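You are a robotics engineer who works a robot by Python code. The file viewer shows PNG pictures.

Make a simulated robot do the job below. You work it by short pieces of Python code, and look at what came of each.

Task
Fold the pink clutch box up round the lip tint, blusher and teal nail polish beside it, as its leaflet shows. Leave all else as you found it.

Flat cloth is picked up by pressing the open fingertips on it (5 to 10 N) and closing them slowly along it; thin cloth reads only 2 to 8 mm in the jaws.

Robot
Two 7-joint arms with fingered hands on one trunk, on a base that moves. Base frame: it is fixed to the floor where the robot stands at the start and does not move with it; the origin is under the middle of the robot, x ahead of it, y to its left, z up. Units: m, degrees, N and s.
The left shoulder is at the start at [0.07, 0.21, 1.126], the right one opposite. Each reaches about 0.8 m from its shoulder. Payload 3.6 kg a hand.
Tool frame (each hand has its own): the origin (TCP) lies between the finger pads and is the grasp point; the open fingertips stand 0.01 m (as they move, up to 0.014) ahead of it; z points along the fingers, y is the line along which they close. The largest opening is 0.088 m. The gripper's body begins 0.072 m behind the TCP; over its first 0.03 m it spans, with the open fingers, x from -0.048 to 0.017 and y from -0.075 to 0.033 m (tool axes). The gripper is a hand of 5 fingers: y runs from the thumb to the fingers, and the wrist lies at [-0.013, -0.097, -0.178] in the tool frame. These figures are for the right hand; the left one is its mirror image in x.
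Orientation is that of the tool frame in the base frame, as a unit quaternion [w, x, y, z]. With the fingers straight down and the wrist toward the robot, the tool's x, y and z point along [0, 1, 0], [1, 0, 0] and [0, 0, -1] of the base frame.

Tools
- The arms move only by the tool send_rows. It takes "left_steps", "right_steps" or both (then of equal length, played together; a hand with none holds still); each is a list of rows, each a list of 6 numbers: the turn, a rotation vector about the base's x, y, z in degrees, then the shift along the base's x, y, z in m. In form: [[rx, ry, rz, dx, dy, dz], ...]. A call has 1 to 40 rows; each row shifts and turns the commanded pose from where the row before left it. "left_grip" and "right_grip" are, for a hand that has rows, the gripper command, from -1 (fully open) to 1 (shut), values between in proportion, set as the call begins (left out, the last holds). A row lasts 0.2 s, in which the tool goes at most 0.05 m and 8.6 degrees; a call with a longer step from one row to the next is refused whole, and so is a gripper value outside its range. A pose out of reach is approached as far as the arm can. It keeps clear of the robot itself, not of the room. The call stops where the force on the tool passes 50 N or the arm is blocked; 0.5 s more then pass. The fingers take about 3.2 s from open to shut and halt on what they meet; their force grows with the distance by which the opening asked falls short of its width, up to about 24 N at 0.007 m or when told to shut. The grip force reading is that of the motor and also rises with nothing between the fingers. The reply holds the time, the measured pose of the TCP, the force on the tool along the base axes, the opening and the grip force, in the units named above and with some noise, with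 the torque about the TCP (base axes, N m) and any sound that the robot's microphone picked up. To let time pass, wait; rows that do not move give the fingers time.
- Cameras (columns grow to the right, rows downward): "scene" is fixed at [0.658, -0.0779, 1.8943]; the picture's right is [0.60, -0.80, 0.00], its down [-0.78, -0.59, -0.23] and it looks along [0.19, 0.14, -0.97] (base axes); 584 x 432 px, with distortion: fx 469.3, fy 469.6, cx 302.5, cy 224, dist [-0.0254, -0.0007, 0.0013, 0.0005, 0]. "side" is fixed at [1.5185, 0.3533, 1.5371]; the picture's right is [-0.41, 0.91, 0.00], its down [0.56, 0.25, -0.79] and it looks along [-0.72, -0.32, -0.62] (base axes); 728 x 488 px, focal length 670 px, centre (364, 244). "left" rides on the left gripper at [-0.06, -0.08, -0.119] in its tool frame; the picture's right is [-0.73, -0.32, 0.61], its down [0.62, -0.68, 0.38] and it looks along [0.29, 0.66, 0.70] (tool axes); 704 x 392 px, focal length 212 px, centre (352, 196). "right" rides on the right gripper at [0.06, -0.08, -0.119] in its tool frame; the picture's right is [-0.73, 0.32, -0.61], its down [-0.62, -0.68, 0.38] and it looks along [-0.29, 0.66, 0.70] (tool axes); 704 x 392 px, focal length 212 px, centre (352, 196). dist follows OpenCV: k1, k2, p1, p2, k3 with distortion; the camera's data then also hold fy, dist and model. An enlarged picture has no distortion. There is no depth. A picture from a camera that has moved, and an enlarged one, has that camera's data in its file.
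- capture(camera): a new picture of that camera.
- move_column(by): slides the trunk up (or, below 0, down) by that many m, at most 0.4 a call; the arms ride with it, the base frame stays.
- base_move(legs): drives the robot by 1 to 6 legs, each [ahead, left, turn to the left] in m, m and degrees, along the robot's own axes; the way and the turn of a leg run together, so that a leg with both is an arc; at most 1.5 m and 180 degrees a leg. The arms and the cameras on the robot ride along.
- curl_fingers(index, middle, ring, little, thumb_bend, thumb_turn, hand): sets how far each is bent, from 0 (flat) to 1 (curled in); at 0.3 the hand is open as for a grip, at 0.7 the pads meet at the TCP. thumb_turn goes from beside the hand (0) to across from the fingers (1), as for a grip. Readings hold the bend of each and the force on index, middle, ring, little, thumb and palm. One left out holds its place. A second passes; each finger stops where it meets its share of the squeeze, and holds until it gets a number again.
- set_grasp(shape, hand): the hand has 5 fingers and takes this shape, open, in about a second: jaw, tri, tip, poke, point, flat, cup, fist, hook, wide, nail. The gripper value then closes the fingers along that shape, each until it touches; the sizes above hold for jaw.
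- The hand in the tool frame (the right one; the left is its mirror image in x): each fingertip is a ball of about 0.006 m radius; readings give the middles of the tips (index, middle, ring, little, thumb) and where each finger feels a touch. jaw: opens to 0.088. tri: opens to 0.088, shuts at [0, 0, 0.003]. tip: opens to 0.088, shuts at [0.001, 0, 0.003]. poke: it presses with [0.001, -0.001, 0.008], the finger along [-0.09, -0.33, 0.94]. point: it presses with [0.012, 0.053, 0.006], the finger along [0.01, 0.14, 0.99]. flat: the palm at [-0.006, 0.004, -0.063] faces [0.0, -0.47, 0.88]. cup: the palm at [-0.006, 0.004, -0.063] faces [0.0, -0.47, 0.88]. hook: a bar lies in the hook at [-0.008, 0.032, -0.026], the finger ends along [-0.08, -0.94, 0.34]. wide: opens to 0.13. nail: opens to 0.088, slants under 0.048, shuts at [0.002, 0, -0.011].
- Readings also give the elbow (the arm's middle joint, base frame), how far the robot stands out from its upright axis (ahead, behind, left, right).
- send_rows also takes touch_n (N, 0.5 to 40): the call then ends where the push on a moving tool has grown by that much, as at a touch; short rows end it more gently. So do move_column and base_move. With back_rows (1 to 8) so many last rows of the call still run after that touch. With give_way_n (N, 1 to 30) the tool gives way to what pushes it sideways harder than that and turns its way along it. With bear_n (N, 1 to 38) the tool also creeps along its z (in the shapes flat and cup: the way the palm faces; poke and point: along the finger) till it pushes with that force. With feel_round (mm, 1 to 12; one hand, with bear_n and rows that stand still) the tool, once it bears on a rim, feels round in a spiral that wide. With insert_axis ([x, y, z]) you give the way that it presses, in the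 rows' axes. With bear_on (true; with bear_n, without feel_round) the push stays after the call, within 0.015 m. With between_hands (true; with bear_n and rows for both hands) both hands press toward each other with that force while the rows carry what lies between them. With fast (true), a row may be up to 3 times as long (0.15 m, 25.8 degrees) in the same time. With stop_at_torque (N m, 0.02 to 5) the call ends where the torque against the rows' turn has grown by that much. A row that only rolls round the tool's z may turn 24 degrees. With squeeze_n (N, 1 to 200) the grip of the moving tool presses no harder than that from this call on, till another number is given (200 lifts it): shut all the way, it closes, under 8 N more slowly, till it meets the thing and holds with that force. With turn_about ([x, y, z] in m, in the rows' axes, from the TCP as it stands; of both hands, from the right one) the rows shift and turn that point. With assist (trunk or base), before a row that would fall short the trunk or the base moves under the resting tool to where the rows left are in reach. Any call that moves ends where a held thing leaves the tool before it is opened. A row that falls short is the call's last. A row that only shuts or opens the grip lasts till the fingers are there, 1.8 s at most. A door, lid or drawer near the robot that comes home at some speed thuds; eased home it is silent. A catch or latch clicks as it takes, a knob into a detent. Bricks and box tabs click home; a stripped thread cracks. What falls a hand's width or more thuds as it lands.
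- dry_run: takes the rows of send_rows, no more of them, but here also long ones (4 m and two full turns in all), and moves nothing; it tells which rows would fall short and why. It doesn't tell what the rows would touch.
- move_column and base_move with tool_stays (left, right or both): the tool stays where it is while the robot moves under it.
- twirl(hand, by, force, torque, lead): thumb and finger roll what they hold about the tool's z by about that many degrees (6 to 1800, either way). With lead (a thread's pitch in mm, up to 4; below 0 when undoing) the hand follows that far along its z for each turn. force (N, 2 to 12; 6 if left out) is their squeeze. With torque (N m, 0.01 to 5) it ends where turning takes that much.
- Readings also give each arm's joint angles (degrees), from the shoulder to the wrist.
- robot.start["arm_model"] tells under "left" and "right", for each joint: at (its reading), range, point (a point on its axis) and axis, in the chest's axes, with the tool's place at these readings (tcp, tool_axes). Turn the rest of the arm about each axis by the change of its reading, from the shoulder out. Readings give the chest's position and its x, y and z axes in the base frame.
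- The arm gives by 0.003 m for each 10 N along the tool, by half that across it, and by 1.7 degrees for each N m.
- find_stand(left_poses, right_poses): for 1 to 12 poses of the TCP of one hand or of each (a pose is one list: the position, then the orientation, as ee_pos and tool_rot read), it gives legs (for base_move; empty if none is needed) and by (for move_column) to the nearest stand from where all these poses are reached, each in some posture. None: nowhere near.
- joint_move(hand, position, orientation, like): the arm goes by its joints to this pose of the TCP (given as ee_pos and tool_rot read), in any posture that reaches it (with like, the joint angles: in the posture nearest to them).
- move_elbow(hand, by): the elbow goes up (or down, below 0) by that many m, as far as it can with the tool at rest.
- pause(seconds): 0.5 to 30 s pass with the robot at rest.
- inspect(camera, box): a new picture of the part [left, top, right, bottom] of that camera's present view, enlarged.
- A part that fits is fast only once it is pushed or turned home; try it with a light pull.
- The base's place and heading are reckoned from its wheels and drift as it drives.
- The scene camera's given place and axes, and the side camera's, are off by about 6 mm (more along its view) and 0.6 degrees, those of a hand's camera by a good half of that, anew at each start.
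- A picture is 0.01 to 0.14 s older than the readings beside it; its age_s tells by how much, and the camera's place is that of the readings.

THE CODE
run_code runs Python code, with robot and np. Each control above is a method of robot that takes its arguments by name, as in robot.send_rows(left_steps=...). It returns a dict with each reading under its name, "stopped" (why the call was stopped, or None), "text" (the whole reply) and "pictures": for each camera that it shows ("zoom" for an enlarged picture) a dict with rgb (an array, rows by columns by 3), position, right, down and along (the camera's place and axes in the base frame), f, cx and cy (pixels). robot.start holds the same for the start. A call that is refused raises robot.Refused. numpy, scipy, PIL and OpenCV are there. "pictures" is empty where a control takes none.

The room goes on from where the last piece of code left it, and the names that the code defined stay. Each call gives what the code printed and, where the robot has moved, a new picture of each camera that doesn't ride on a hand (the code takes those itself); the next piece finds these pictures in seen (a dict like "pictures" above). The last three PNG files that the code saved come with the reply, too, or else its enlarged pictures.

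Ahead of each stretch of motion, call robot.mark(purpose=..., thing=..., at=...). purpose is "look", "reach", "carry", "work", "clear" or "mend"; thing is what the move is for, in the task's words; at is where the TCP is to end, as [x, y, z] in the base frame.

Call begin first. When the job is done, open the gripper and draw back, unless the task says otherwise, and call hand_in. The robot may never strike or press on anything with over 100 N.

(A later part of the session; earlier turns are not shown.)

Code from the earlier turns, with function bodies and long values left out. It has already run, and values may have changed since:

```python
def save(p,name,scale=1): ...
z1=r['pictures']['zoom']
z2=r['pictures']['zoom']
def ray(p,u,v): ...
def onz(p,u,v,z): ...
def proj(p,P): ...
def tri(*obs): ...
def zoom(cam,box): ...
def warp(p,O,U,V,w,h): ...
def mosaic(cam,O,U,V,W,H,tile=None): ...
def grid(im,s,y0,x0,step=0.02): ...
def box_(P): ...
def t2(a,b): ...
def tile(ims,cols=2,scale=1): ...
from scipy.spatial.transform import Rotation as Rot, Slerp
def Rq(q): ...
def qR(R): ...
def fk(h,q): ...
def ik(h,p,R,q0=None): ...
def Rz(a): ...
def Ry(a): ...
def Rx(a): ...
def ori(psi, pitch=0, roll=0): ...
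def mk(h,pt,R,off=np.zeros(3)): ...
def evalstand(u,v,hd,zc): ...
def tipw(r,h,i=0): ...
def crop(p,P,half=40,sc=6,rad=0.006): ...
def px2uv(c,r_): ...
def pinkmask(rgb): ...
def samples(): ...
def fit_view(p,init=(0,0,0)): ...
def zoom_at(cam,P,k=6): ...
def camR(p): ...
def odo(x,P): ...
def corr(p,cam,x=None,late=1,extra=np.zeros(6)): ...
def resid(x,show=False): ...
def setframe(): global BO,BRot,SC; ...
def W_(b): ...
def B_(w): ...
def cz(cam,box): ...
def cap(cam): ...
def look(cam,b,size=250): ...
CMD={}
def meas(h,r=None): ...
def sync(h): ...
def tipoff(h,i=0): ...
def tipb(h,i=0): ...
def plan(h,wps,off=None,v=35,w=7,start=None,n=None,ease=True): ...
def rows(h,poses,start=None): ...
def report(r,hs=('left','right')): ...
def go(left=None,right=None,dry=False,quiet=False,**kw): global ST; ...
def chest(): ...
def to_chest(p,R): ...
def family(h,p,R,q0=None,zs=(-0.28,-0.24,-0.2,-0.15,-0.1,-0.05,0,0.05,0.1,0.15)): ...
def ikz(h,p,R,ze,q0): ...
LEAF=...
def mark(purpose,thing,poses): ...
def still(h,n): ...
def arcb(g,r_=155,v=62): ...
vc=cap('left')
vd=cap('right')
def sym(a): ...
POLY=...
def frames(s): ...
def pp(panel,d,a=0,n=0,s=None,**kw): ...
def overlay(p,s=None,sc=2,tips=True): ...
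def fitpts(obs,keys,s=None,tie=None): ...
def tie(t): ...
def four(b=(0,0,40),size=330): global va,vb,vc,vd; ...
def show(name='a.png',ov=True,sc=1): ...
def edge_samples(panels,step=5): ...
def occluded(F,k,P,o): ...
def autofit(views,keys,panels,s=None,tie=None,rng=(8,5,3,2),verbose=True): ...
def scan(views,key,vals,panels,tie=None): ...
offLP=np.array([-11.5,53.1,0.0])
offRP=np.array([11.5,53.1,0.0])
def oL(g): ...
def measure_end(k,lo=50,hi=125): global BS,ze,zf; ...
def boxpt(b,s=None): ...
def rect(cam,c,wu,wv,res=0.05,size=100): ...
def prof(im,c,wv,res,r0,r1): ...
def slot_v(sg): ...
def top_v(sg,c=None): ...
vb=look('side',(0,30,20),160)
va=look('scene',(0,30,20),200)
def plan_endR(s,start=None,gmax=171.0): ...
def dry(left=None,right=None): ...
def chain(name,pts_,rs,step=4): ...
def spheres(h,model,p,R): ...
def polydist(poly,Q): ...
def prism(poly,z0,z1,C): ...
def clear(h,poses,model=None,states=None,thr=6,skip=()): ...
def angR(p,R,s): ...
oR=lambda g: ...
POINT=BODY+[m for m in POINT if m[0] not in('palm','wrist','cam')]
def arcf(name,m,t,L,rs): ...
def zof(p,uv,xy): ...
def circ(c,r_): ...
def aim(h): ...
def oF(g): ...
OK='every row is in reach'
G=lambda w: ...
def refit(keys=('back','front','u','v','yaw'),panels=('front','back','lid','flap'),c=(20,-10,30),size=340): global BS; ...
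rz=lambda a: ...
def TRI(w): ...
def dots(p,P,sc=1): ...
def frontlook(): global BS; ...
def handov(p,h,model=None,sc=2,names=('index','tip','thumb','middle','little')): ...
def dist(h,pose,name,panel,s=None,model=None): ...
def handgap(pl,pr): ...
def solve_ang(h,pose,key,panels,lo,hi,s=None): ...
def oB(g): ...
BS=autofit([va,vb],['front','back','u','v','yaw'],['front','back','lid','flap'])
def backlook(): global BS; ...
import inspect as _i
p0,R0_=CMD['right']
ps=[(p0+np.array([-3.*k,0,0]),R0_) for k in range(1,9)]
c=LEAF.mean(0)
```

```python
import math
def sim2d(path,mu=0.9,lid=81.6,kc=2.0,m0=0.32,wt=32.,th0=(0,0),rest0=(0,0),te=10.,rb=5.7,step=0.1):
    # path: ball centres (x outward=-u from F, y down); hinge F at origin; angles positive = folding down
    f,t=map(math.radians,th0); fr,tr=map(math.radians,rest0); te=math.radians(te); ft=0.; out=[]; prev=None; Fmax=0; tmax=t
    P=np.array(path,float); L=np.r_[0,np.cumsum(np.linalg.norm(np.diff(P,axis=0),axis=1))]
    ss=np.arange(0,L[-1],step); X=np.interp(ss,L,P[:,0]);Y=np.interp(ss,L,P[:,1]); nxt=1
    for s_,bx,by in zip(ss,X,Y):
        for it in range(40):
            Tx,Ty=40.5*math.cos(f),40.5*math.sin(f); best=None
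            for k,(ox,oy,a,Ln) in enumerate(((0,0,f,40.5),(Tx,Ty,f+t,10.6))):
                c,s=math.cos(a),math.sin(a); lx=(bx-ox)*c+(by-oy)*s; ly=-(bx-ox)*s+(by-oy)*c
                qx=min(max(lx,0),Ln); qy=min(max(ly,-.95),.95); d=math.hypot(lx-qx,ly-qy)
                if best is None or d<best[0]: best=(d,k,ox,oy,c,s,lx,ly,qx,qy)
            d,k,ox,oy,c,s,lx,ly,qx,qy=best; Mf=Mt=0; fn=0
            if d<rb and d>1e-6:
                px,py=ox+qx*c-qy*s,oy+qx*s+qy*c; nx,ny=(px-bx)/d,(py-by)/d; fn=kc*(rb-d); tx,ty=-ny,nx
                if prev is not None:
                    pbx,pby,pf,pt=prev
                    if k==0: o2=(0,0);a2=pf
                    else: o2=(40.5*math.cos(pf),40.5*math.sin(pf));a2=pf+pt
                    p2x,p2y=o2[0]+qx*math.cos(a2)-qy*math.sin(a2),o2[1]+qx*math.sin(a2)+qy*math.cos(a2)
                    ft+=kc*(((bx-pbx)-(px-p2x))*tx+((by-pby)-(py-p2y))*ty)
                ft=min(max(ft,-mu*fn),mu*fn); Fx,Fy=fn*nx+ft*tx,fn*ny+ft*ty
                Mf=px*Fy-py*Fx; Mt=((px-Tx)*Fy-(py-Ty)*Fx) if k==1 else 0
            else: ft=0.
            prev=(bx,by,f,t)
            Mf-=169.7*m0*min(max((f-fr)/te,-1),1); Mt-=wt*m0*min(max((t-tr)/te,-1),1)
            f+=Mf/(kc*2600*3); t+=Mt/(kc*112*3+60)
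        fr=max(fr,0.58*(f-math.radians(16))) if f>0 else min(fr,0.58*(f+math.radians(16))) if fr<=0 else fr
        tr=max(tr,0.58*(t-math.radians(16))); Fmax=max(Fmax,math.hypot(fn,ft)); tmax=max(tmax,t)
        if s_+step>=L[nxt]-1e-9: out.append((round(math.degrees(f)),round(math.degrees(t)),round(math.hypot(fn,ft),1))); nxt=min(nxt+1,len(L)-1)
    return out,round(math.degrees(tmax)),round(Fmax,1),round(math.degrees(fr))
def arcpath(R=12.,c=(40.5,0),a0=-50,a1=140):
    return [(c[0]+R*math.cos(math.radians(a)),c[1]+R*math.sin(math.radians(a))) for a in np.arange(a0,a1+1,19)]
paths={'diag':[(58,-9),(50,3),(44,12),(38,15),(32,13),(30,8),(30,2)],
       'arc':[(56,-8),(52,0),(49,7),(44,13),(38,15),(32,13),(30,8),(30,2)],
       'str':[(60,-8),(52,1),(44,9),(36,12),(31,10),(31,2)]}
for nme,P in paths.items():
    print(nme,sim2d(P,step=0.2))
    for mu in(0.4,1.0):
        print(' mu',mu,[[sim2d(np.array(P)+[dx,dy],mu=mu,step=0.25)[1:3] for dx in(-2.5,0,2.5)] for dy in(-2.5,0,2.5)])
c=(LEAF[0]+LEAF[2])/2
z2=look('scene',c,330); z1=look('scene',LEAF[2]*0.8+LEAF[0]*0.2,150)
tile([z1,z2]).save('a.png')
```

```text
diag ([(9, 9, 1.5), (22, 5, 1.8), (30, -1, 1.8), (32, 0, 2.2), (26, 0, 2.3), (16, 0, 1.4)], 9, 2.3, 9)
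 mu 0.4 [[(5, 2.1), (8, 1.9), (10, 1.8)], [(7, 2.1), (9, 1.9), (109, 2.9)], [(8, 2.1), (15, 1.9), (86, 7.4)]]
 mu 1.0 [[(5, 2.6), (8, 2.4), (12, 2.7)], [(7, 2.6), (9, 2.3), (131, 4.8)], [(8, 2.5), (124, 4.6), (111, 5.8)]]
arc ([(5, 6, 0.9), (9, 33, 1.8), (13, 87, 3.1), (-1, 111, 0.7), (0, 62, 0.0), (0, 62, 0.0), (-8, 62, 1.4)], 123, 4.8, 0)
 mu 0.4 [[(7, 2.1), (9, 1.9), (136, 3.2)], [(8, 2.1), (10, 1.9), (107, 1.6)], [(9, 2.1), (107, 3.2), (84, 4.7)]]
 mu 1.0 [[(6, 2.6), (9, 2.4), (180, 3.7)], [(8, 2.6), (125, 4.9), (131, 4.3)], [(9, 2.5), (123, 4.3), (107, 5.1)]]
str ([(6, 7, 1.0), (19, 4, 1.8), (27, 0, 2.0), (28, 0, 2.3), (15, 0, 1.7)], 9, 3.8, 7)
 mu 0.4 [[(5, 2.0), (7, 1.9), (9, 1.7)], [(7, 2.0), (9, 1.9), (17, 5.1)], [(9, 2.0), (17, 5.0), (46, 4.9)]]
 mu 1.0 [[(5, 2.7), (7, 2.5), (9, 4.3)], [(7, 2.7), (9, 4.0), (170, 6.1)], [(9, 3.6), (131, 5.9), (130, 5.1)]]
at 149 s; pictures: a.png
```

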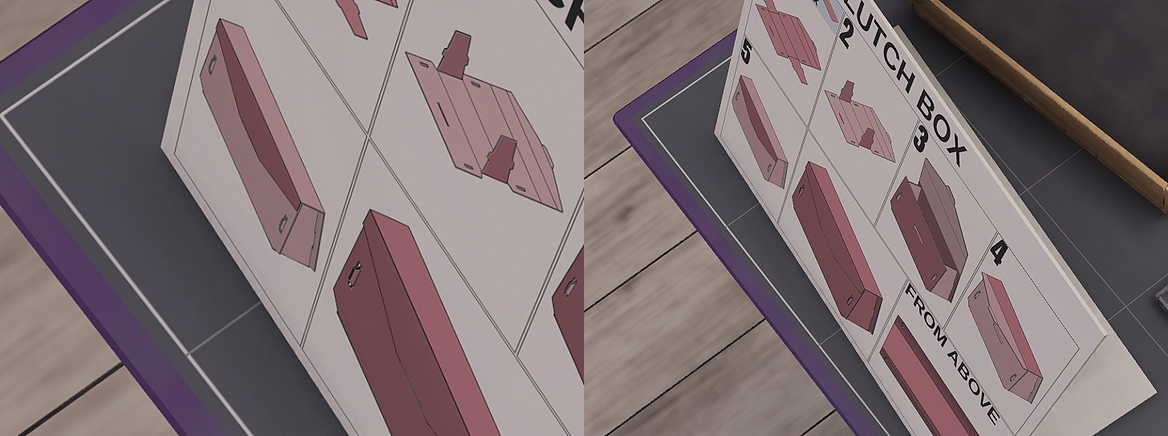

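```python
def simv(PATH,err,mu,wt,fdir=0.,kc=2.0,m0=0.32,te=10.,rb=5.7,ns=150,nit=14,trace=False,f0=0.):
    # PATH (N,K,2) waypoints; finger body goes outward at fdir deg above horizontal
    N,K,_=PATH.shape; f=np.full(N,np.radians(f0));t=np.zeros(N);fr=f.copy();tr=t.copy();te=np.radians(te)
    tmax=t.copy();tmin=t.copy();Fmax=t.copy(); e=np.array([np.cos(np.radians(fdir)),-np.sin(np.radians(fdir))]); FT=np.zeros((5,N)); prev=None; log=[]
    for s_ in np.linspace(0,K-1-1e-9,ns):
        i=int(s_); B=PATH[:,i]*(1-(s_-i))+PATH[:,i+1]*(s_-i)+err; b=B[:,0]+1j*B[:,1]; ec=e[0]+1j*e[1]
        for it in range(nit):
            ef=np.exp(1j*f); et=np.exp(1j*(f+t)); T=40.5*ef; Mf=0;Mt=0;Fs=0
            if prev is None: prev=(b,ef,et)
            pb,pef,pet=prev
            for c in range(5):
                if c==0: l=b/ef; q=np.clip(l.real,0,39.5)+1j*np.clip(l.imag,-.95,.95); p=q*ef; p2=q*pef; cb=b; r_=rb
                elif c==1: l=(b-T)/et; q=np.clip(l.real,0,10.6)+1j*np.clip(l.imag,-.95,.95); p=T+q*et; p2=40.5*pef+q*pet; cb=b; r_=rb
                else:
                    q=(10.6-.95j,10.6+.95j,-.95j)[c-2]; p=T+q*et; p2=40.5*pef+q*pet; al=((p-b)/ec).real; cb=b+np.clip(al,0,35)*ec; r_=np.where(al>0.5,rb+0.08*np.clip(al,0,30),0)
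                d=np.abs(p-cb)+1e-9; n=(p-cb)/d; fn=kc*np.maximum(r_-d,0); tg=1j*n
                FT[c]=np.clip(FT[c]+kc*(((b-pb)-(p-p2))*tg.conj()).real,-mu*fn,mu*fn); F=fn*n+FT[c]*tg; Fs=Fs+F
                Mf=Mf+(p.conj()*F).imag
                if c>0: Mt=Mt+((p-T).conj()*F).imag
            prev=(b,ef,et)
            Mf=Mf-169.7*m0*np.clip((f-fr)/te,-1,1); Mt=Mt-wt*m0*np.clip((t-tr)/te,-1,1)
            df=(Mf-Mt)/(kc*1640*3.2); da=Mt/(kc*112*3.2+60); f=f+df; t=t+da-df
        fr=np.maximum(fr,0.58*(f-0.279)); tr=np.maximum(tr,0.58*(t-0.279)); tmax=np.maximum(tmax,t); tmin=np.minimum(tmin,t); Fmax=np.maximum(Fmax,np.abs(Fs))
        if trace: log.append(np.c_[np.full(N,s_),B,np.degrees(f),np.degrees(t),np.abs(Fs)])
    return (np.degrees(tmax),np.degrees(tmin),Fmax) if not trace else np.array(log)
gx,gy=np.meshgrid(np.arange(-3,3.1,1),np.arange(-3,3.1,1)); ERR=np.c_[gx.ravel(),gy.ravel()]
import time
def evalp(P,fdir=0,cases=((0.5,32),(1.0,32),(1.0,60))):
    P=np.array(P,float); n=len(ERR); m=len(cases)
    a,b,c=simv(np.tile(P,(n*m,1,1)),np.tile(ERR,(m,1)),np.repeat([k[0] for k in cases],n),np.repeat([k[1] for k in cases],n),fdir=fdir)
    a=np.where(b<-25,b,a)
    for row in range(7): print('   '.join(' '.join('%4d'%x for x in a[k*n+row*7:k*n+row*7+7]) for k in range(m)))
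    print('F',[np.percentile(c[k*n:(k+1)*n],[50,95]).round(1) for k in range(m)])
t0=time.time()
for P in ([(61,-4),(56.5,-1),(52.5,3.5),(48,8),(43,9.5),(37,8),(31,4)],
          [(61,-6),(56.5,-1.5),(53,3.5),(49,8),(44,10),(38,8),(31,4)],
          [(61,-3),(56.5,0),(52.5,3),(48,6),(43,8),(37,7),(31,4)]):
    print(P); evalp(P)
print(time.time()-t0)
```

```text
[(61, -4), (56.5, -1), (52.5, 3.5), (48, 8), (43, 9.5), (37, 8), (31, 4)]
   6    7    8    9    9   12  176      6    7    8    9   10   21   12      3    4    4    5    5    5    1
   7    8    9    9   12   15  175      7    8    9   10  178  177  176      4    4    5    5    5    6  166
   8    9    9   12   24  174   64      8    9   10  178  177  176  173      4    5    5    5    6  169   10
   9    9   12   24  173   52    1      9   10  178  177  175  173  170      5    5    5    6  169  167    5
   9   12  171  172   52    2    0     10  173  174  174  172  170    0      5    5    3  165  166    6    0
  11  165  166   52   48    0    0    169  168  169  170  169    0    0      5   11  157  160    6    0    0
 157   55   52   48    0    0    0    164  163  164  165    1    0    0    150  150    9    6    0    0    0
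F [array([4.7, 9.6]), array([5.4, 8.6]), array([ 6. , 11.1])]
[(61, -6), (56.5, -1.5), (53, 3.5), (49, 8), (44, 10), (38, 8), (31, 4)]
   7    8    8    9   11   17  176      7    8    9   10   22  178  176      4    4    5    5    5    6    7
   7    8    9   11   21  176   65      7    8   10  179  178  177  175      4    5    5    5    6    6  165
   8    9   10   21  177  174   59      8    9   23  178  177  176  173      4    5    5    5    6  169    8
   9   10   19  175  173   53    0      9   15  177  177  175  173  167      5    5    5    6  169  167    4
  10   17  171  172   49    1    0     12  174  174  173  172  170    0      5    5    6  166  166    6    0
  14  165  166  167   45    0    0    169  168  169  170  169    0    0      5    6  158  161    7    0    0
 158  158   50   45    0    0    0    164  163  164  165    1    0    0      6  151  153   66    0    0    0
F [array([4. , 8.2]), array([4.9, 8.3]), array([ 5.5, 11.1])]
[(61, -3), (56.5, 0), (52.5, 3), (48, 6), (43, 8), (37, 7), (31, 4)]
   5    6    7    7    8    8    9      5    6    7    7    8    8    9      3    3    4    4    4    5    5
   6    7    7    8    9    9  175      6    7    8    8    9    9  175      3    4    4    4    5    0  164
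   7    8    8    9  177  174   75      7    8    9    9  177  176  173      4    4    5    5    3  169    8
   8    9    9  176   71   69   67      8    9   10  177  175  173  170      4    5    0   12  169    7    4
   9  172  172   67   65    3    0      9  174  174  173  172  170    7      5    2  163   18    5    4    2
 166  166   63   60    1    0    0    169  169  169  170  169    2    0    157  157    8    4    4    1    0
  65   62    9    0    0    0    0    164  163  164  165    0    0    0     20    5    4    3    0    0    0
F [array([5.2, 9.1]), array([5.6, 9.3]), array([ 6.2, 11.2])]
2.260556221008301
at 149 s; pictures: none, as the robot has not moved
```

```python
def simv(PATH,err,mu,wt,kc=2.0,m0=0.32,te=10.,rb=5.7,ns=150,nit=14,trace=False,f0=0.):
    N,K,_=PATH.shape; f=np.full(N,np.radians(f0));t=np.zeros(N);fr=f.copy();tr=t.copy();te=np.radians(te)
    tmax=t.copy();tmin=t.copy();Fmax=t.copy();fmin=t.copy(); FT=np.zeros((5,N)); prev=None; log=[]
    for s_ in np.linspace(0,K-1-1e-9,ns):
        i=int(s_); B=PATH[:,i]*(1-(s_-i))+PATH[:,i+1]*(s_-i); b=B[:,0]+err[:,0]+1j*(B[:,1]+err[:,1]); ec=np.exp(-1j*np.radians(B[:,2]))
        for it in range(nit):
            ef=np.exp(1j*f); et=np.exp(1j*(f+t)); T=40.5*ef; Mf=0;Mt=0;Fs=0
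            if prev is None: prev=(b,ef,et,ec)
            pb,pef,pet,pec=prev
            for c in range(5):
                if c==0: l=b/ef; q=np.clip(l.real,0,39.5)+1j*np.clip(l.imag,-.95,.95); p=q*ef; p2=q*pef; cb=b; r_=rb
                elif c==1: l=(b-T)/et; q=np.clip(l.real,0,10.6)+1j*np.clip(l.imag,-.95,.95); p=T+q*et; p2=40.5*pef+q*pet; cb=b; r_=rb
                else:
                    q=(10.6-.95j,10.6+.95j,-.95j)[c-2]; p=T+q*et; p2=40.5*pef+q*pet; al=((p-b)/ec).real; cb=b+np.clip(al,0,35)*ec; r_=np.where(al>0.5,rb+0.08*np.clip(al,0,30),0)
                d=np.abs(p-cb)+1e-9; n=(p-cb)/d; fn=kc*np.maximum(r_-d,0); tg=1j*n
                mv=p-(pb+(p-b)/ec*pec)
                FT[c]=np.clip(FT[c]+kc*((mv-(p-p2))*tg.conj()).real,-mu*fn,mu*fn); F=fn*n+FT[c]*tg; Fs=Fs+F
                Mf=Mf+(p.conj()*F).imag
                if c>0: Mt=Mt+((p-T).conj()*F).imag
            prev=(b,ef,et,ec)
            Mf=Mf-169.7*m0*np.clip((f-fr)/te,-1,1); Mt=Mt-wt*m0*np.clip((t-tr)/te,-1,1)
            df=(Mf-Mt)/(kc*1640*3.2); da=Mt/(kc*112*3.2+60); f=f+df; t=t+da-df
        fr=np.maximum(fr,0.58*(f-0.279)); tr=np.maximum(tr,0.58*(t-0.279)); tmax=np.maximum(tmax,t); tmin=np.minimum(tmin,t); Fmax=np.maximum(Fmax,np.abs(Fs)); fmin=np.minimum(fmin,f)
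        if trace: log.append(np.c_[np.full(N,s_),B,np.degrees(f),np.degrees(t),np.abs(Fs)])
    return (np.degrees(tmax),np.degrees(tmin),Fmax,np.degrees(fmin)) if not trace else np.array(log)
CASES=((0.5,32),(1.0,32),(1.0,60))
def evalp(P,cases=CASES):
    P=np.array(P,float); n=len(ERR); m=len(cases)
    a,b,c,d=simv(np.tile(P,(n*m,1,1)),np.tile(ERR,(m,1)),np.repeat([k[0] for k in cases],n),np.repeat([k[1] for k in cases],n))
    a=np.where(b<-25,b,a)
    for row in range(7): print('   '.join(' '.join('%4d'%x for x in a[k*n+row*7:k*n+row*7+7]) for k in range(m)))
    print('F',[np.percentile(c[k*n:(k+1)*n],[50,95]).round(1) for k in range(m)],'flap min',np.percentile(d,[5,50]).round(0))
for P in ([(61,3,90),(55,10,85),(49,14,75),(42,14,55),(36,11,35),(31,5,15)],
          [(60,3,75),(54,10,70),(48,14,60),(42,14,45),(36,11,30),(31,5,15)],
          [(59,3,60),(53,10,60),(47,13,50),(41,13,40),(36,10,30),(31,5,15)]):
    print(P); evalp(P)
```

```text
[(61, 3, 90), (55, 10, 85), (49, 14, 75), (42, 14, 55), (36, 11, 35), (31, 5, 15)]
 172  171  147  131  118  107   95    173  170  148  132  119  108   99    170  162  144  130  117  106   96
 171  170  140  126  113  101   89    171  162  141  127  114  103   94    168  154  138  124  112  101   90
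 169  151  134  121  108   95   83    169  152  136  122  109   98   90    166  147  133  119  108   96   85
 167  143  129  116  103   89   77    165  145  130  117  105   94   84    158  141  127  114  103   91   79
 158  137  124  111   97   84   71    156  138  125  112  100   89   78    150  135  122  110   98   85   73
 146  131  118  106   91   77   65    148  133  119  107   95   83   72    143  130  117  105   93   80   66
 140  126  113  101   84   71   57    141  127  114  102   89   78   64    137  124  112  100   88   73   58
F [array([8.3, 8.8]), array([8.2, 8.8]), array([12.8, 13.6])] flap min [-23. -17.]
[(60, 3, 75), (54, 10, 70), (48, 14, 60), (42, 14, 45), (36, 11, 30), (31, 5, 15)]
 172  172  146  133  120    7    1    173  172  164  140  123  111  101    170  169  156  137  120  109   96
 171  170  143  125  112    2    1    171  171  151  131  116  105   93    169  167  146  128  114  102   86
 169  154  134  118   96    1    0    170  167  141  123  109   98   84    167  158  137  120  107   93   74
 167  145  125  111    4    1    0    168  151  132  114  102   90   73    166  147  129  112  100   83    3
 159  135  117  101    2    0    0    163  141  123  107   95   81    6    157  138  121  105   91   71    2
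 146  126  109   74    1    0    0    152  132  115  100   87   66    3    147  129  112   98   81    3    1
 136  117  102    2    0    0    0    141  123  107   93   77    4    0    138  121  105   90   67    2    0
F [array([7.9, 8.4]), array([7.5, 8. ]), array([12.1, 13.3])] flap min [-22. -16.]
[(59, 3, 60), (53, 10, 60), (47, 13, 50), (41, 13, 40), (36, 10, 30), (31, 5, 15)]
 172  172  171    0    0    0    0    173  172  172  154  129  115  105    170  169  170  148  126  113  101
 171  170    0    0    0    0    0    171  171  170  138  118  107   95    168  168  168  134  115  105   88
   2    0    0    0    0    0    0    170  169  148  123  110   98   84    167  167  144  121  108   93    2
   0    0    0    0    0    0    0    168  160  132  112  101   86    4    166  153  129  110   98    4    1
   0    0    0    0    0    0    0    166  142  118  104   90    6    2    162  138  116  102   83    1    0
   0    0    0    0    0    0    0    154  127  107   94    8    2    0    149  124  105   90    2    1    0
   0    0    0    0    0    0    0    136  113   98   78    3    0    0    132  111   96    3    1    0    0
F [array([1.3, 8.5]), array([7.2, 8.7]), array([12. , 13.5])] flap min [-22. -10.]
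at 149 s; pictures: none, as the robot has not moved
```

```python
for P in ([(61,2,80),(56,10,80),(51,18,75),(44,19,60),(38,14,40),(36,9,22),(36,3,12)],
          [(61,2,75),(56,10,75),(50,20,75),(43,21,60),(38,16,40),(36,9,22),(36,3,12)]):
    print(P); evalp(P)
    lg=simv(np.array([P],float),np.zeros((1,2)),np.array([1.]),np.array([32.]),trace=True)[::8,0]; print(lg.round(1))
def lidtip(a,d=37,av=0,n=-6.7): return pp('lid',d,av,n,lid=a)
def oL(a): return ori(165,35*(1-a/81.6))
wp=[(tipb('right')+[9,3,9],Rot.from_matrix([CMD['right'][1],oL(0)]).mean([.8,.2]).as_matrix()),(lidtip(0,35,0,-17),oL(0))]+[(lidtip(a),oL(a)) for a in(0,12,24,36,48)]
pr=plan('right',wp,off=offRP,v=12,w=6)
print(len(pr),dry(right=pr))
print(clear('right',pr[:9],thr=5))
pr2=plan('right',[(lidtip(a),oL(a)) for a in(60,70,81.6)],off=offRP,v=12,start=pr[-1]); print(dry(right=pr+pr2))
```

```text
[(61, 2, 80), (56, 10, 80), (51, 18, 75), (44, 19, 60), (38, 14, 40), (36, 9, 22), (36, 3, 12)]
 173  130  117  104   88   70   50    150  135  119  106   91   75   54    146  132  117  104   89   74   51
 140  126  112   99   82   62   40    146  128  114  101   86   69   45    142  126  112   99   84   67    3
 134  120  107   93   76   54    5    139  122  109   96   80   62   35    135  120  107   94   79   60    2
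 127  115  102   87   70   44    3    131  117  104   90   74   53    7    128  115  102   88   73   50    2
 122  110   97   82   62   37    2    125  112   99   85   68   42    4    122  110   97   83   67    7    1
 117  105   92   76   53    7    1    119  107   94   80   61   33    2    117  105   92   78   60    4    1
 112  100   87   70   46    3    0    114  102   89   74   53    7    1    112  100   87   72   51    2    0
F [array([7.4, 8.3]), array([7.1, 8.4]), array([11. , 12.7])] flap min [-23. -16.]
[[  0.   61.    2.   80.    0.    0.    0. ]
 [  0.3  59.4   4.6  80.    0.    0.    0. ]
 [  0.6  57.8   7.2  80.    0.    0.    0. ]
 [  1.   56.2   9.7  80.    0.    0.    0. ]
 [  1.3  54.6  12.3  78.6   1.2   3.2   3.8]
 [  1.6  52.9  14.9  76.9  -0.4  26.1   5.2]
 [  1.9  51.3  17.5  75.3  -1.4  46.1   2.1]
 [  2.3  49.2  18.3  71.2  -2.4  57.7   1.8]
 [  2.6  47.   18.6  66.3  -3.5  67.3   1.7]
 [  2.9  44.7  18.9  61.5  -4.1  75.6   1.5]
 [  3.2  42.7  17.9  55.6  -5.7  81.1   1.6]
 [  3.5  40.7  16.3  49.1  -7.8  85.4   1.8]
 [  3.9  38.8  14.7  42.7  -9.7  89.4   1.9]
 [  4.2  37.6  13.1  36.6 -11.3  89.6   1.9]
 [  4.5  37.   11.4  30.8 -12.8  87.4   2. ]
 [  4.8  36.3   9.8  25.  -14.1  85.3   2. ]
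 [  5.2  36.    8.1  20.5 -15.5  82.7   2. ]
 [  5.5  36.    6.1  17.2 -17.2  78.2   2. ]
 [  5.8  36.    4.2  14.  -18.6  73.2   2.1]]
[(61, 2, 75), (56, 10, 75), (50, 20, 75), (43, 21, 60), (38, 16, 40), (36, 9, 22), (36, 3, 12)]
 136  124  112   96   81   63   47    148  134  117  102   86   69   51    146  131  115   99   84   68   48
 130  120  106   90   74   57   42    145  127  111   96   80   62   45    143  124  108   93   78   61   40
 124  114  100   84   67   52   35    137  120  105   89   73   57   39    135  117  102   87   71   55    5
 119  108   94   78   62   47    6    129  113   99   83   66   52   27    127  110   96   81   64   49    3
 114  103   87   72   58   41    3    121  107   92   76   61   47    6    119  105   90   74   60   43    2
 109   97   81   68   53   35    2    114  101   86   71   57   40    3    112   99   84   68   55    8    1
 103   91   76   63   48    7    1    109   95   80   67   52   32    2    106   93   77   64   50    4    1
F [array([8. , 8.2]), array([7.2, 7.9]), array([11.1, 12.2])] flap min [-24. -15.]
[[  0.   61.    2.   75.    0.    0.    0. ]
 [  0.3  59.4   4.6  75.    0.    0.    0. ]
 [  0.6  57.8   7.2  75.    0.    0.    0. ]
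 [  1.   56.2   9.7  75.    0.    0.    0. ]
 [  1.3  54.3  12.9  75.    0.3   1.    1.3]
 [  1.6  52.3  16.1  75.    0.7  17.2   7.1]
 [  1.9  50.4  19.3  75.   -2.   51.4   2. ]
 [  2.3  48.2  20.3  71.2  -2.7  62.2   1.7]
 [  2.6  46.   20.6  66.3  -3.4  70.2   1.6]
 [  2.9  43.7  20.9  61.5  -3.7  77.3   1.5]
 [  3.2  41.9  19.9  55.6  -5.1  80.3   1.6]
 [  3.5  40.3  18.3  49.1  -6.8  81.6   1.7]
 [  3.9  38.7  16.7  42.7  -8.3  82.7   1.9]
 [  4.2  37.6  14.7  36.6 -10.2  81.8   2.1]
 [  4.5  37.   12.4  30.8 -12.1  79.    2.1]
 [  4.8  36.3  10.2  25.  -13.9  76.1   2.1]
 [  5.2  36.    8.1  20.5 -15.3  71.8   2.2]
 [  5.5  36.    6.1  17.2 -16.5  66.2   2.3]
 [  5.8  36.    4.2  14.  -15.1  39.4   1.8]]
11 every row is in reach
{('tip', 'lid'): (-6.1, 7), ('tip', 'flap'): (-2.7, 7), ('index', 'lid'): (-4.8, 8), ('index', 'flap'): (-7.4, 8)}
every row is in reach
at 149 s; pictures: scene, side
```

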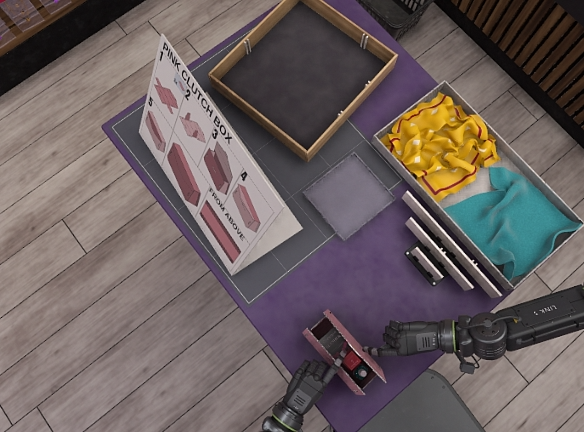

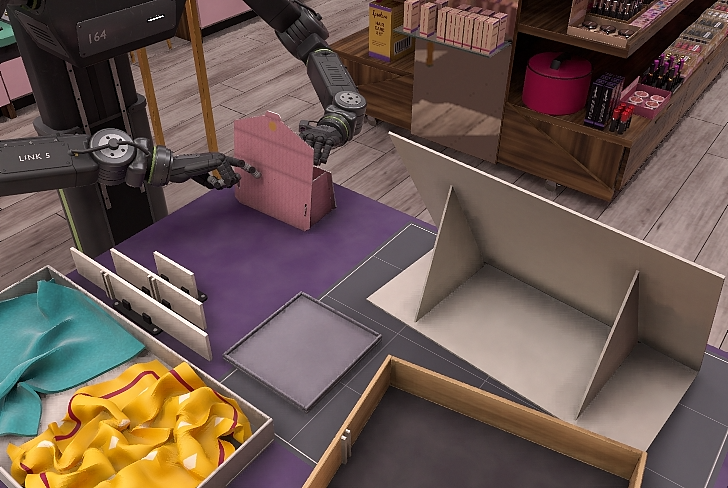

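```python
def lidtip(a,n=-6.7): return pp('lid',39.5-4.5*a/81.6,0,n,lid=a)
p1=plan('right',[(tipb('right')+[7,2,6],Rot.from_matrix([CMD['right'][1],oL(0)]).mean([.88,.12]).as_matrix()),(lidtip(0,-14)+[0,0,-3],oL(0))],off=offRP,v=18,w=6)
angs=[-3,4,12,21,30,38,45,49]
p2=[(lidtip(a)-oL(max(a,0))@offRP,oL(max(a,0))) for a in angs]
print(len(p1),clear('right',p1,thr=4),clear('right',p2,states=[{**BS,'lid':max(a,0)} for a in angs],thr=4),handgap([CMD['left']],p1+p2))
if dry(right=p1+p2)==OK:
    mark('work','lid of the pink clutch box',p2)
    r=go(right=p1+p2)
    four((0,-12,90),260); print(scan([va,vb],'lid',np.arange(20,70,0.5),['lid','flap','tab']))
    BS=autofit([va,vb],['lid','flap','u','v','yaw'],['front','back','lid','flap','tab']); show()
```

```text
7 {} {('tip', 'lid'): (-0.1, 1), ('tip', 'flap'): (3.6, 1)} (np.float64(14.3), 14)
stopped: None | time: 152.4 | left_still pressing with: 4 | left_touch: [[-0.0113, 0.044, -0.0195], -, -, -, [-0.0199, 0.03, -0.0187]] | right_touch: [[0.0166, 0.0575, 0.003], -, -, -, -]
  left tcp [-33.9  -9.4  40.8] tip [  0.7 -13.1  83.2] err [-0.5  0.4  0. ] 0.2deg F [-1.01 -0.53  4.4 ] ff [4.6, 0.1, 0.0, 0.0, 1.6, 0.0] w 0.0 q [   8   43  -33   99  139  -39 -102] elb [-383. -291.  136.]
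  right tcp [ 54.8 -13.9 102.6] tip [  1.3 -12.5 117. ] err [0.7 0.8 0.3] 0.7deg F [-0.33  1.05  2.9 ] ff [3.0, 0.0, 0.1, 0.0, 0.0, 0.0] w 0.0 q [ 110   30 -138  111   23    7   67] elb [ 387. -151.  442.]
46.0
n {(0, 'front'): 13, (0, 'back'): 29, (0, 'lid'): 18, (0, 'flap'): 32, (0, 'tab'): 4, (1, 'back'): 19, (1, 'lid'): 9, (1, 'flap'): 27, (1, 'tab'): 8} med res 0.25
{'u': 1.1, 'v': -12.6, 'yaw': 0.9, 'tb': 0, 'tf': 0, 'endL': 88.6, 'endR': 90.8, 'front': 98.4, 'back': 98.4, 'lid': 43.9, 'flap': -1.9, 'tab': 0}
at 152 s; pictures: scene, side, a.png
```

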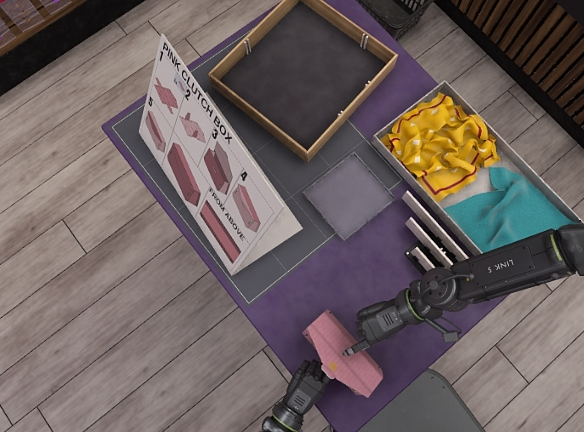

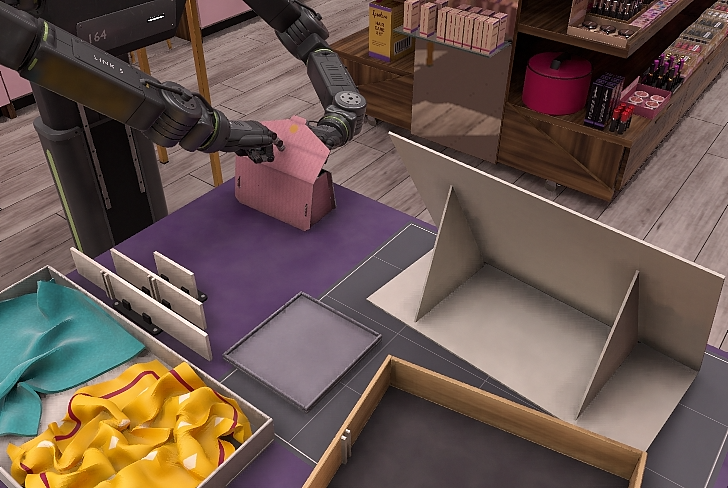

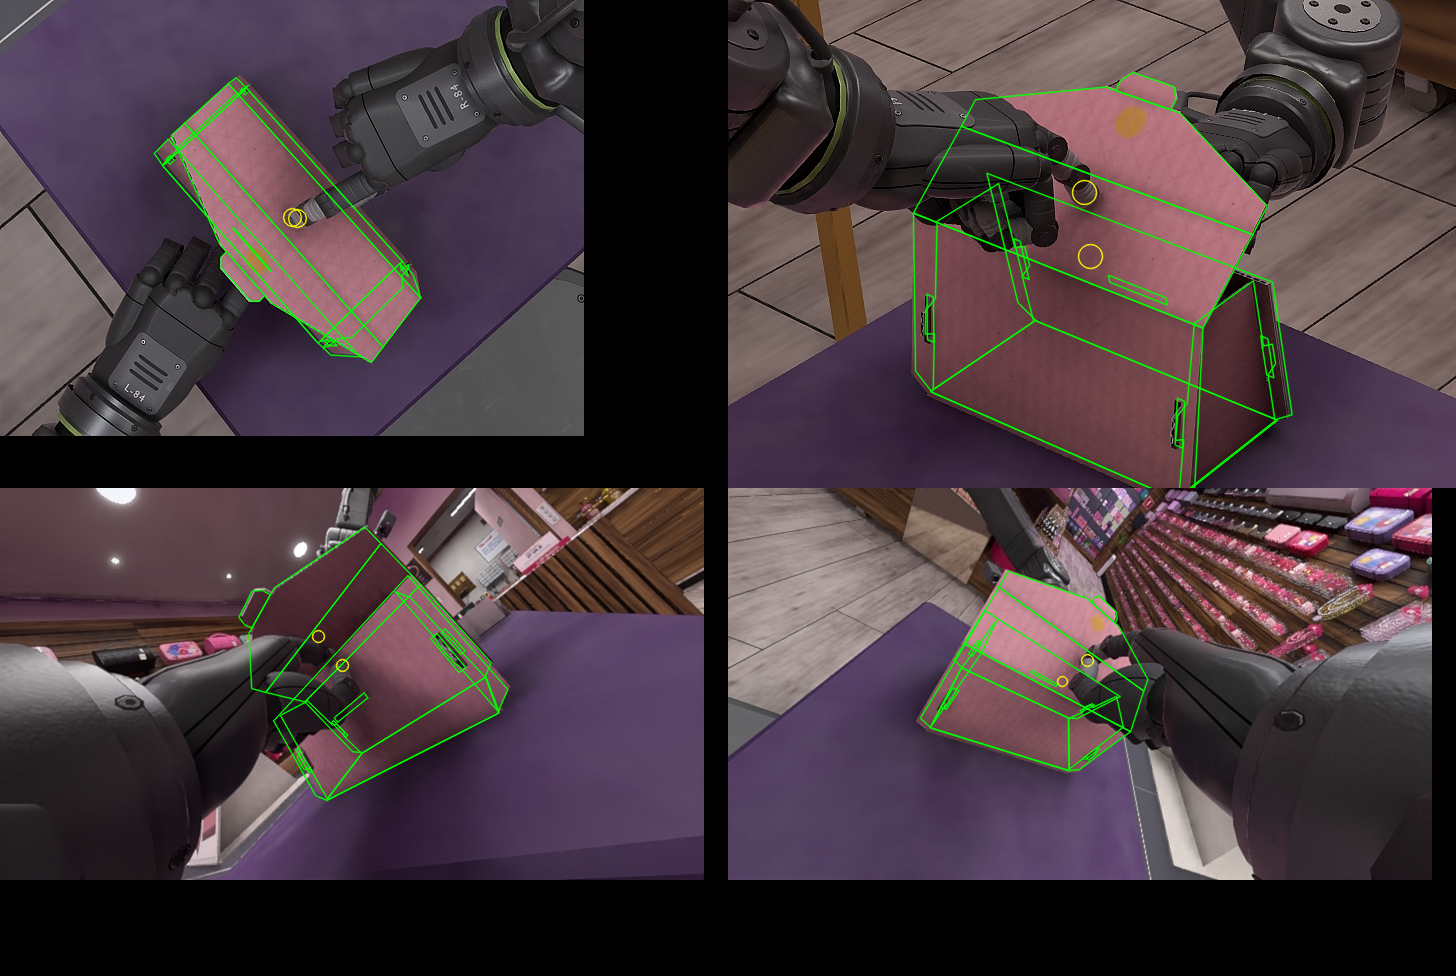

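```python
four((0,-12,70),280)
BS=autofit([va,vb],['lid','flap','back','front','u','v','yaw'],['front','back','lid','flap','tab'],s={**BS,'u':3.5,'back':99.5})
BS=autofit([va,vb,vc,vd],['lid','flap','back','front','u','v','yaw'],['front','back','lid','flap','tab'],rng=(4,3,2))
show()
print(clear('left',[meas('left')],thr=16))
tl=CMD['left'][0]+CMD['left'][1]@offLP; print(tl,pp('front',87.3),pp('back',89.7),pp('lid',46.7),pp('lid',46.7,lid=81))
pl=plan('left',[(tl+[-2,0,6],None),(tl+[-14,0,13],None),(tl+[-34,0,15],None),(tl+[-70,0,12],ori(12,40))],off=offLP,v=8,ease=False)
for i,p in enumerate(pl): print(i,(p[0]+p[1]@offLP).round(1),clear('left',[p],thr=9))
```

```text
n {(0, 'front'): 32, (0, 'back'): 32, (0, 'lid'): 18, (0, 'flap'): 32, (0, 'tab'): 9, (1, 'back'): 32, (1, 'lid'): 9, (1, 'flap'): 27, (1, 'tab'): 9} med res 0.25
{'u': 3.8, 'v': -12.6, 'yaw': 0.8, 'tb': 0, 'tf': 0, 'endL': 88.6, 'endR': 90.8, 'front': 98.3, 'back': 100.6, 'lid': 40.0, 'flap': 1.0, 'tab': 0}
n {(0, 'front'): 30, (0, 'back'): 32, (0, 'lid'): 18, (0, 'flap'): 32, (0, 'tab'): 9, (1, 'back'): 32, (1, 'lid'): 9, (1, 'flap'): 27, (1, 'tab'): 9, (2, 'front'): 20, (2, 'back'): 17, (2, 'lid'): 3, (2, 'flap'): 7, (2, 'tab'): 4, (3, 'back'): 19, (3, 'flap'): 14, (3, 'tab'): 8} med res 0.28
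{'u': 3.5, 'v': -12.6, 'yaw': 0.8, 'tb': 0, 'tf': 0, 'endL': 88.6, 'endR': 90.8, 'front': 99.2, 'back': 100.4, 'lid': 40.2, 'flap': 1.4, 'tab': 0}
{('tip', 'lid'): (13.9, 0), ('index', 'lid'): (13.6, 0), ('middle', 'front'): (9.7, 0), ('thumb', 'front'): (1.2, 0), ('tip', 'front'): (7.3, 0), ('index', 'front'): (-0.8, 0), ('thumb', 'lip'): (13.9, 0), ('tip', 'lip'): (11.7, 0)}
[  1.0801 -12.4754  82.7046] [-20.4849 -12.962   87.1256] [ 25.3123 -12.3149  89.1691] [-10.7722 -12.8248 118.8093] [-21.3686 -12.9745  88.0072]
0 [ -1.6 -12.5  89.6] {('thumb', 'front'): (4.4, 0), ('tip', 'front'): (7.2, 0), ('index', 'front'): (4.8, 0)}
1 [ -8.1 -12.5  94.1] {('tip', 'front'): (6.2, 0), ('index', 'front'): (7.4, 0)}
2 [-15.5 -12.5  96.2] {('tip', 'front'): (4.2, 0)}
3 [-23.  -12.5  97.2] {('tip', 'front'): (4.2, 0)}
4 [-30.8 -12.5  97.7] {('tip', 'front'): (8.2, 0)}
5 [-38.4 -12.5  97.7] {}
6 [-46.1 -12.5  97.4] {}
7 [-53.7 -12.5  96.9] {}
8 [-61.3 -12.5  96. ] {}
9 [-68.9 -12.5  94.7] {}
at 152 s; pictures: a.png
```

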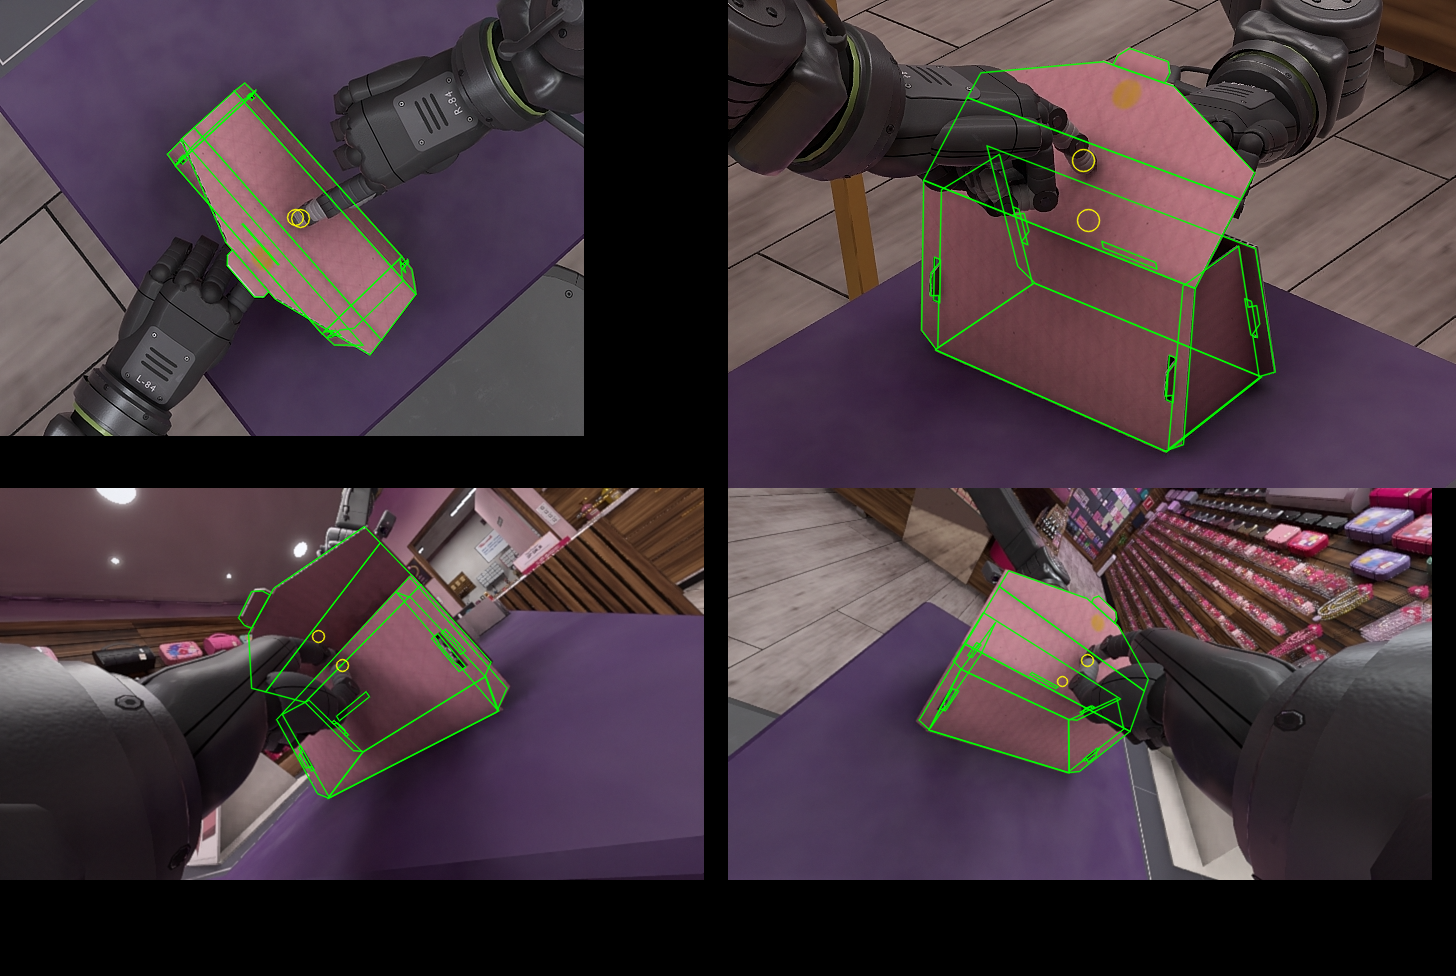

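```python
rng_=np.random.default_rng(0)
P0=np.array([(60,2,78),(56,9,78),(51,14,72),(45,16,60),(39,15,46),(34,12,32),(32,7,20),(32,2,12)],float)
E8=np.array([(0,0),(2,2),(-2,-2),(2,-2),(-2,2),(2.5,0),(0,2.5)],float)
def score(PS):
    n=len(PS);m=len(E8)
    a,b,c,d=simv(np.repeat(PS,m,0),np.tile(E8,(n,1)),np.full(n*m,0.9),np.full(n*m,36.),m0=0.42,ns=110,nit=12,kc=2.5)
    a=np.where(b<-25,0,a); return (np.minimum(a,172)-1.5*np.maximum(-d-17,0)-1.0*c).reshape(n,m).mean(1)
mu_=P0.copy(); sg=np.zeros_like(P0); sg[1:,:2]=1.8
t0=time.time()
for it in range(12):
    PS=mu_+sg*rng_.standard_normal((60,)+P0.shape); sc=score(PS)-0.15*(np.diff(PS[:,:,:2],2,axis=1)**2).sum((1,2))**0.5*4; el=PS[np.argsort(-sc)[:12]]; mu_=el.mean(0); sg=0.6*sg+0.4*el.std(0)
print(mu_.round(1).tolist(),time.time()-t0); evalp(P0); evalp(mu_)
print(simv(mu_[None],np.zeros((1,2)),np.array([1.]),np.array([32.]),trace=True)[::7,0].round(1))
print({k:(j['range']) for k,j in enumerate(robot.start['arm_model']['left']['joints'])} if 'joints' in robot.start['arm_model']['left'] else robot.start['arm_model']['left'].keys())
```

```text
[[60.0, 2.0, 78.0], [53.5, 6.8, 78.0], [49.8, 11.7, 72.0], [45.4, 14.0, 60.0], [39.5, 14.0, 46.0], [32.9, 11.8, 32.0], [26.1, 7.4, 20.0], [20.4, 2.9, 12.0]] 4.636024236679077
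 177  177  176  127  114  101   89    177  177  152  129  116  104   91    161  161  147  126  114  102   90
 176  176  137  121  108   95   84    175  176  142  123  110   98   86    160  160  138  120  108   96   84
 174  175  129  115  102   89   78    174  174  134  117  105   92   80    158  153  131  115  102   90   78
 172  143  122  109   96   82    6    172  148  126  111   99   86   74    156  144  124  109   97   84   72
 171  134  116  103   90   76    2    157  139  119  105   92   79   67    153  135  117  103   91   78   65
 163  126  110   97   83   69    1    152  131  112   99   86   72   59    148  128  110   97   85   71   57
 138  119  104   91   76    5    1    143  123  106   93   80   64   50    139  121  104   92   79   62    5
F [array([8. , 8.7]), array([7.6, 8.6]), array([12.3, 13.7])] flap min [-26. -20.]
   9  179  179  179  179  178  178     11 -180  179  179  179  179  179      6 -176  176  176  176  176  176
 179  179  178  178  178  178  177    179  179  179  179  178  178  178   -176  176  176  176  176  175  175
 178  178  178  177  177  176  176    179  178  178  178  177  177  176    176  175  175  175  174  174  173
 177  177  176  176  175  175  172    177  177  177  176  176  175  175    174  174  174  173  173  173  169
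 176  175  175  175  174  174  155    176  176  175  175  175  174  164    173  173  172  172  172  171  157
 174  174  174  173  173  172  142    175  174  174  174  173  173  151    172  172  171  171  170  170  147
 173  173  172  172  171  165  132    174  173  173  172  172  170  140    171  170  170  169  169  163  137
F [array([ 9.1, 11.6]), array([ 9.1, 11.9]), array([12.9, 16.6])] flap min [-18. -14.]
[[  0.   60.    2.   78.    0.    0.    0. ]
 [  0.3  57.8   3.6  78.    0.    0.    0. ]
 [  0.7  55.7   5.1  78.    0.2   0.9   2.1]
 [  1.   53.5   6.7  78.   -3.7  30.    6.4]
 [  1.3  52.3   8.3  76.1  -5.4  49.1   2.6]
 [  1.6  51.1  10.   74.1  -5.1  57.6   2.2]
 [  2.   49.9  11.6  72.2  -4.4  65.3   1.8]
 [  2.3  48.5  12.4  68.4  -4.5  72.3   1.7]
 [  2.6  47.   13.2  64.4  -4.5  78.6   1.5]
 [  3.   45.6  13.9  60.5  -4.2  84.3   1.4]
 [  3.3  43.7  14.   56.   -4.7  92.2   1.3]
 [  3.6  41.8  14.   51.4  -5.1 100.    1.3]
 [  3.9  39.9  14.   46.8  -5.1 107.5   1.2]
 [  4.3  37.7  13.4  42.1  -5.6 116.7   1.2]
 [  4.6  35.5  12.7  37.5  -5.7 126.4   1.1]
 [  4.9  33.3  11.9  32.9  -5.3 136.4   1.1]
 [  5.3  31.1  10.6  28.9  -5.  148.4   1. ]
 [  5.6  28.9   9.2  24.9  -6.1 157.2   2.4]
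 [  5.9  26.7   7.7  21.   -7.8 162.8   2.5]
 [  6.2  24.7   6.3  18.   -9.5 167.7   2.6]
 [  6.6  22.8   4.8  15.4 -11.3 171.8   2.4]
 [  6.9  20.9   3.3  12.8 -12.9 175.7   2.2]]
dict_keys(['at', 'range', 'point', 'axis', 'slides', 'tcp', 'tool_axes'])
at 152 s; pictures: none, as the robot has not moved
```

```python
print(robot.start['arm_model']['left']['range'])
PW=np.array([(60,2,78),(54.5,7.5,78),(50,12.5,72),(45,15,60),(39,15,46),(32.5,12.5,32),(26,8.5,22),(22,5,16)],float)
evalp(PW)
def Fpt(x,y,s=None,av=0):
    s=s or BS; return pp('lid',46.7,av,0,s=s)+Rz(s['yaw'])@np.array([-x,0,-y])
SC={**BS,'back':99.5,'front':98.5,'lid':80.5,'flap':0}
for psi,spin in((0,0),(12,0),(12,-12),(0,-20),(0,20)):
    oT=lambda fd: ori(psi,90-fd)@Rz(spin)
    out=plan('left',[(tl+[-2,0,6],None),(tl+[-14,0,13],None),(tl+[-34,0,15],None),(Fpt(68,0,SC),oT(78))],off=offLP,v=10)
    wr=plan('left',[(Fpt(x,y,SC),oT(fd)) for x,y,fd in PW],off=offLP,v=4,start=out[-1])
    print(psi,spin,len(out),len(wr),dry(left=out+wr))
    print('  ',{k:v for k,v in clear('left',wr,states=[SC]*len(wr),thr=20).items() if k[1] not in('tab','flap')},handgap(wr,[pr2[-1]]))
```

```text
[[-66.0, 170.0], [-23.0, 147.0], [-147.0, 147.0], [2.0, 144.0], [-164.0, 164.0], [-81.0, 81.0], [-172.0, 172.0]]
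 176  175  175  174  174  173  173    176  176  175  175  174  174  173     85  173  172  172  171  171  171
 175  174  174  173  173  172  164    175  175  174  174  173  173  170    172  172  171  171  170  170  161
 173  173  172  172  171  171  150    174  173  173  172  172  171  157    171  170  170  169  169  169  151
 172  171  171  171  170  169  140    173  172  172  171  171  169  146    170  169  169  168  168  164  142
 171  170  170  169  169  154  131    171  171  170  170  169  160  137    168  168  167  167  167  154  133
 169  169  168  168  167  143  123    170  170  169  168  168  148  128    167  167  166  166  164  144  125
 168  167  167  166  158  134    5    169  168  167  167  161  139  120    166  165  165  164  156  136  117
F [array([ 8.4, 10.7]), array([ 8.1, 11. ]), array([12.3, 16. ])] flap min [-18. -13.]
0 0 12 16 every row is in reach
   {('tip', 'front'): (13.0, 15), ('thumb', 'table'): (12.7, 15), ('tip', 'lid'): (16.6, 15)} (np.float64(24.2), 15)
12 0 11 16 every row is in reach
   {('tip', 'front'): (13.0, 15), ('thumb', 'table'): (12.7, 15), ('tip', 'lid'): (16.6, 15)} (np.float64(24.2), 15)
12 -12 11 16 every row is in reach
   {('tip', 'front'): (13.0, 15), ('thumb', 'table'): (13.7, 15), ('tip', 'lid'): (16.6, 15)} (np.float64(24.2), 15)
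0 -20 11 16 every row is in reach
   {('tip', 'front'): (13.0, 15), ('tip', 'lid'): (16.6, 15), ('thumb', 'table'): (16.3, 15)} (np.float64(24.2), 15)
0 20 13 16 left hand would fall short: row 27, 28 (row 27: joint 5, 6 at its end (1 is at the shoulder); short by 0.005 m and 4.0 degrees; the last pose is in reach with the trunk moved by -0.1 m; with assist the robot looks for a place from
   {('tip', 'front'): (13.0, 15), ('tip', 'lid'): (16.6, 15), ('thumb', 'table'): (17.7, 15)} (np.float64(24.2), 15)
at 152 s; pictures: scene, side
```

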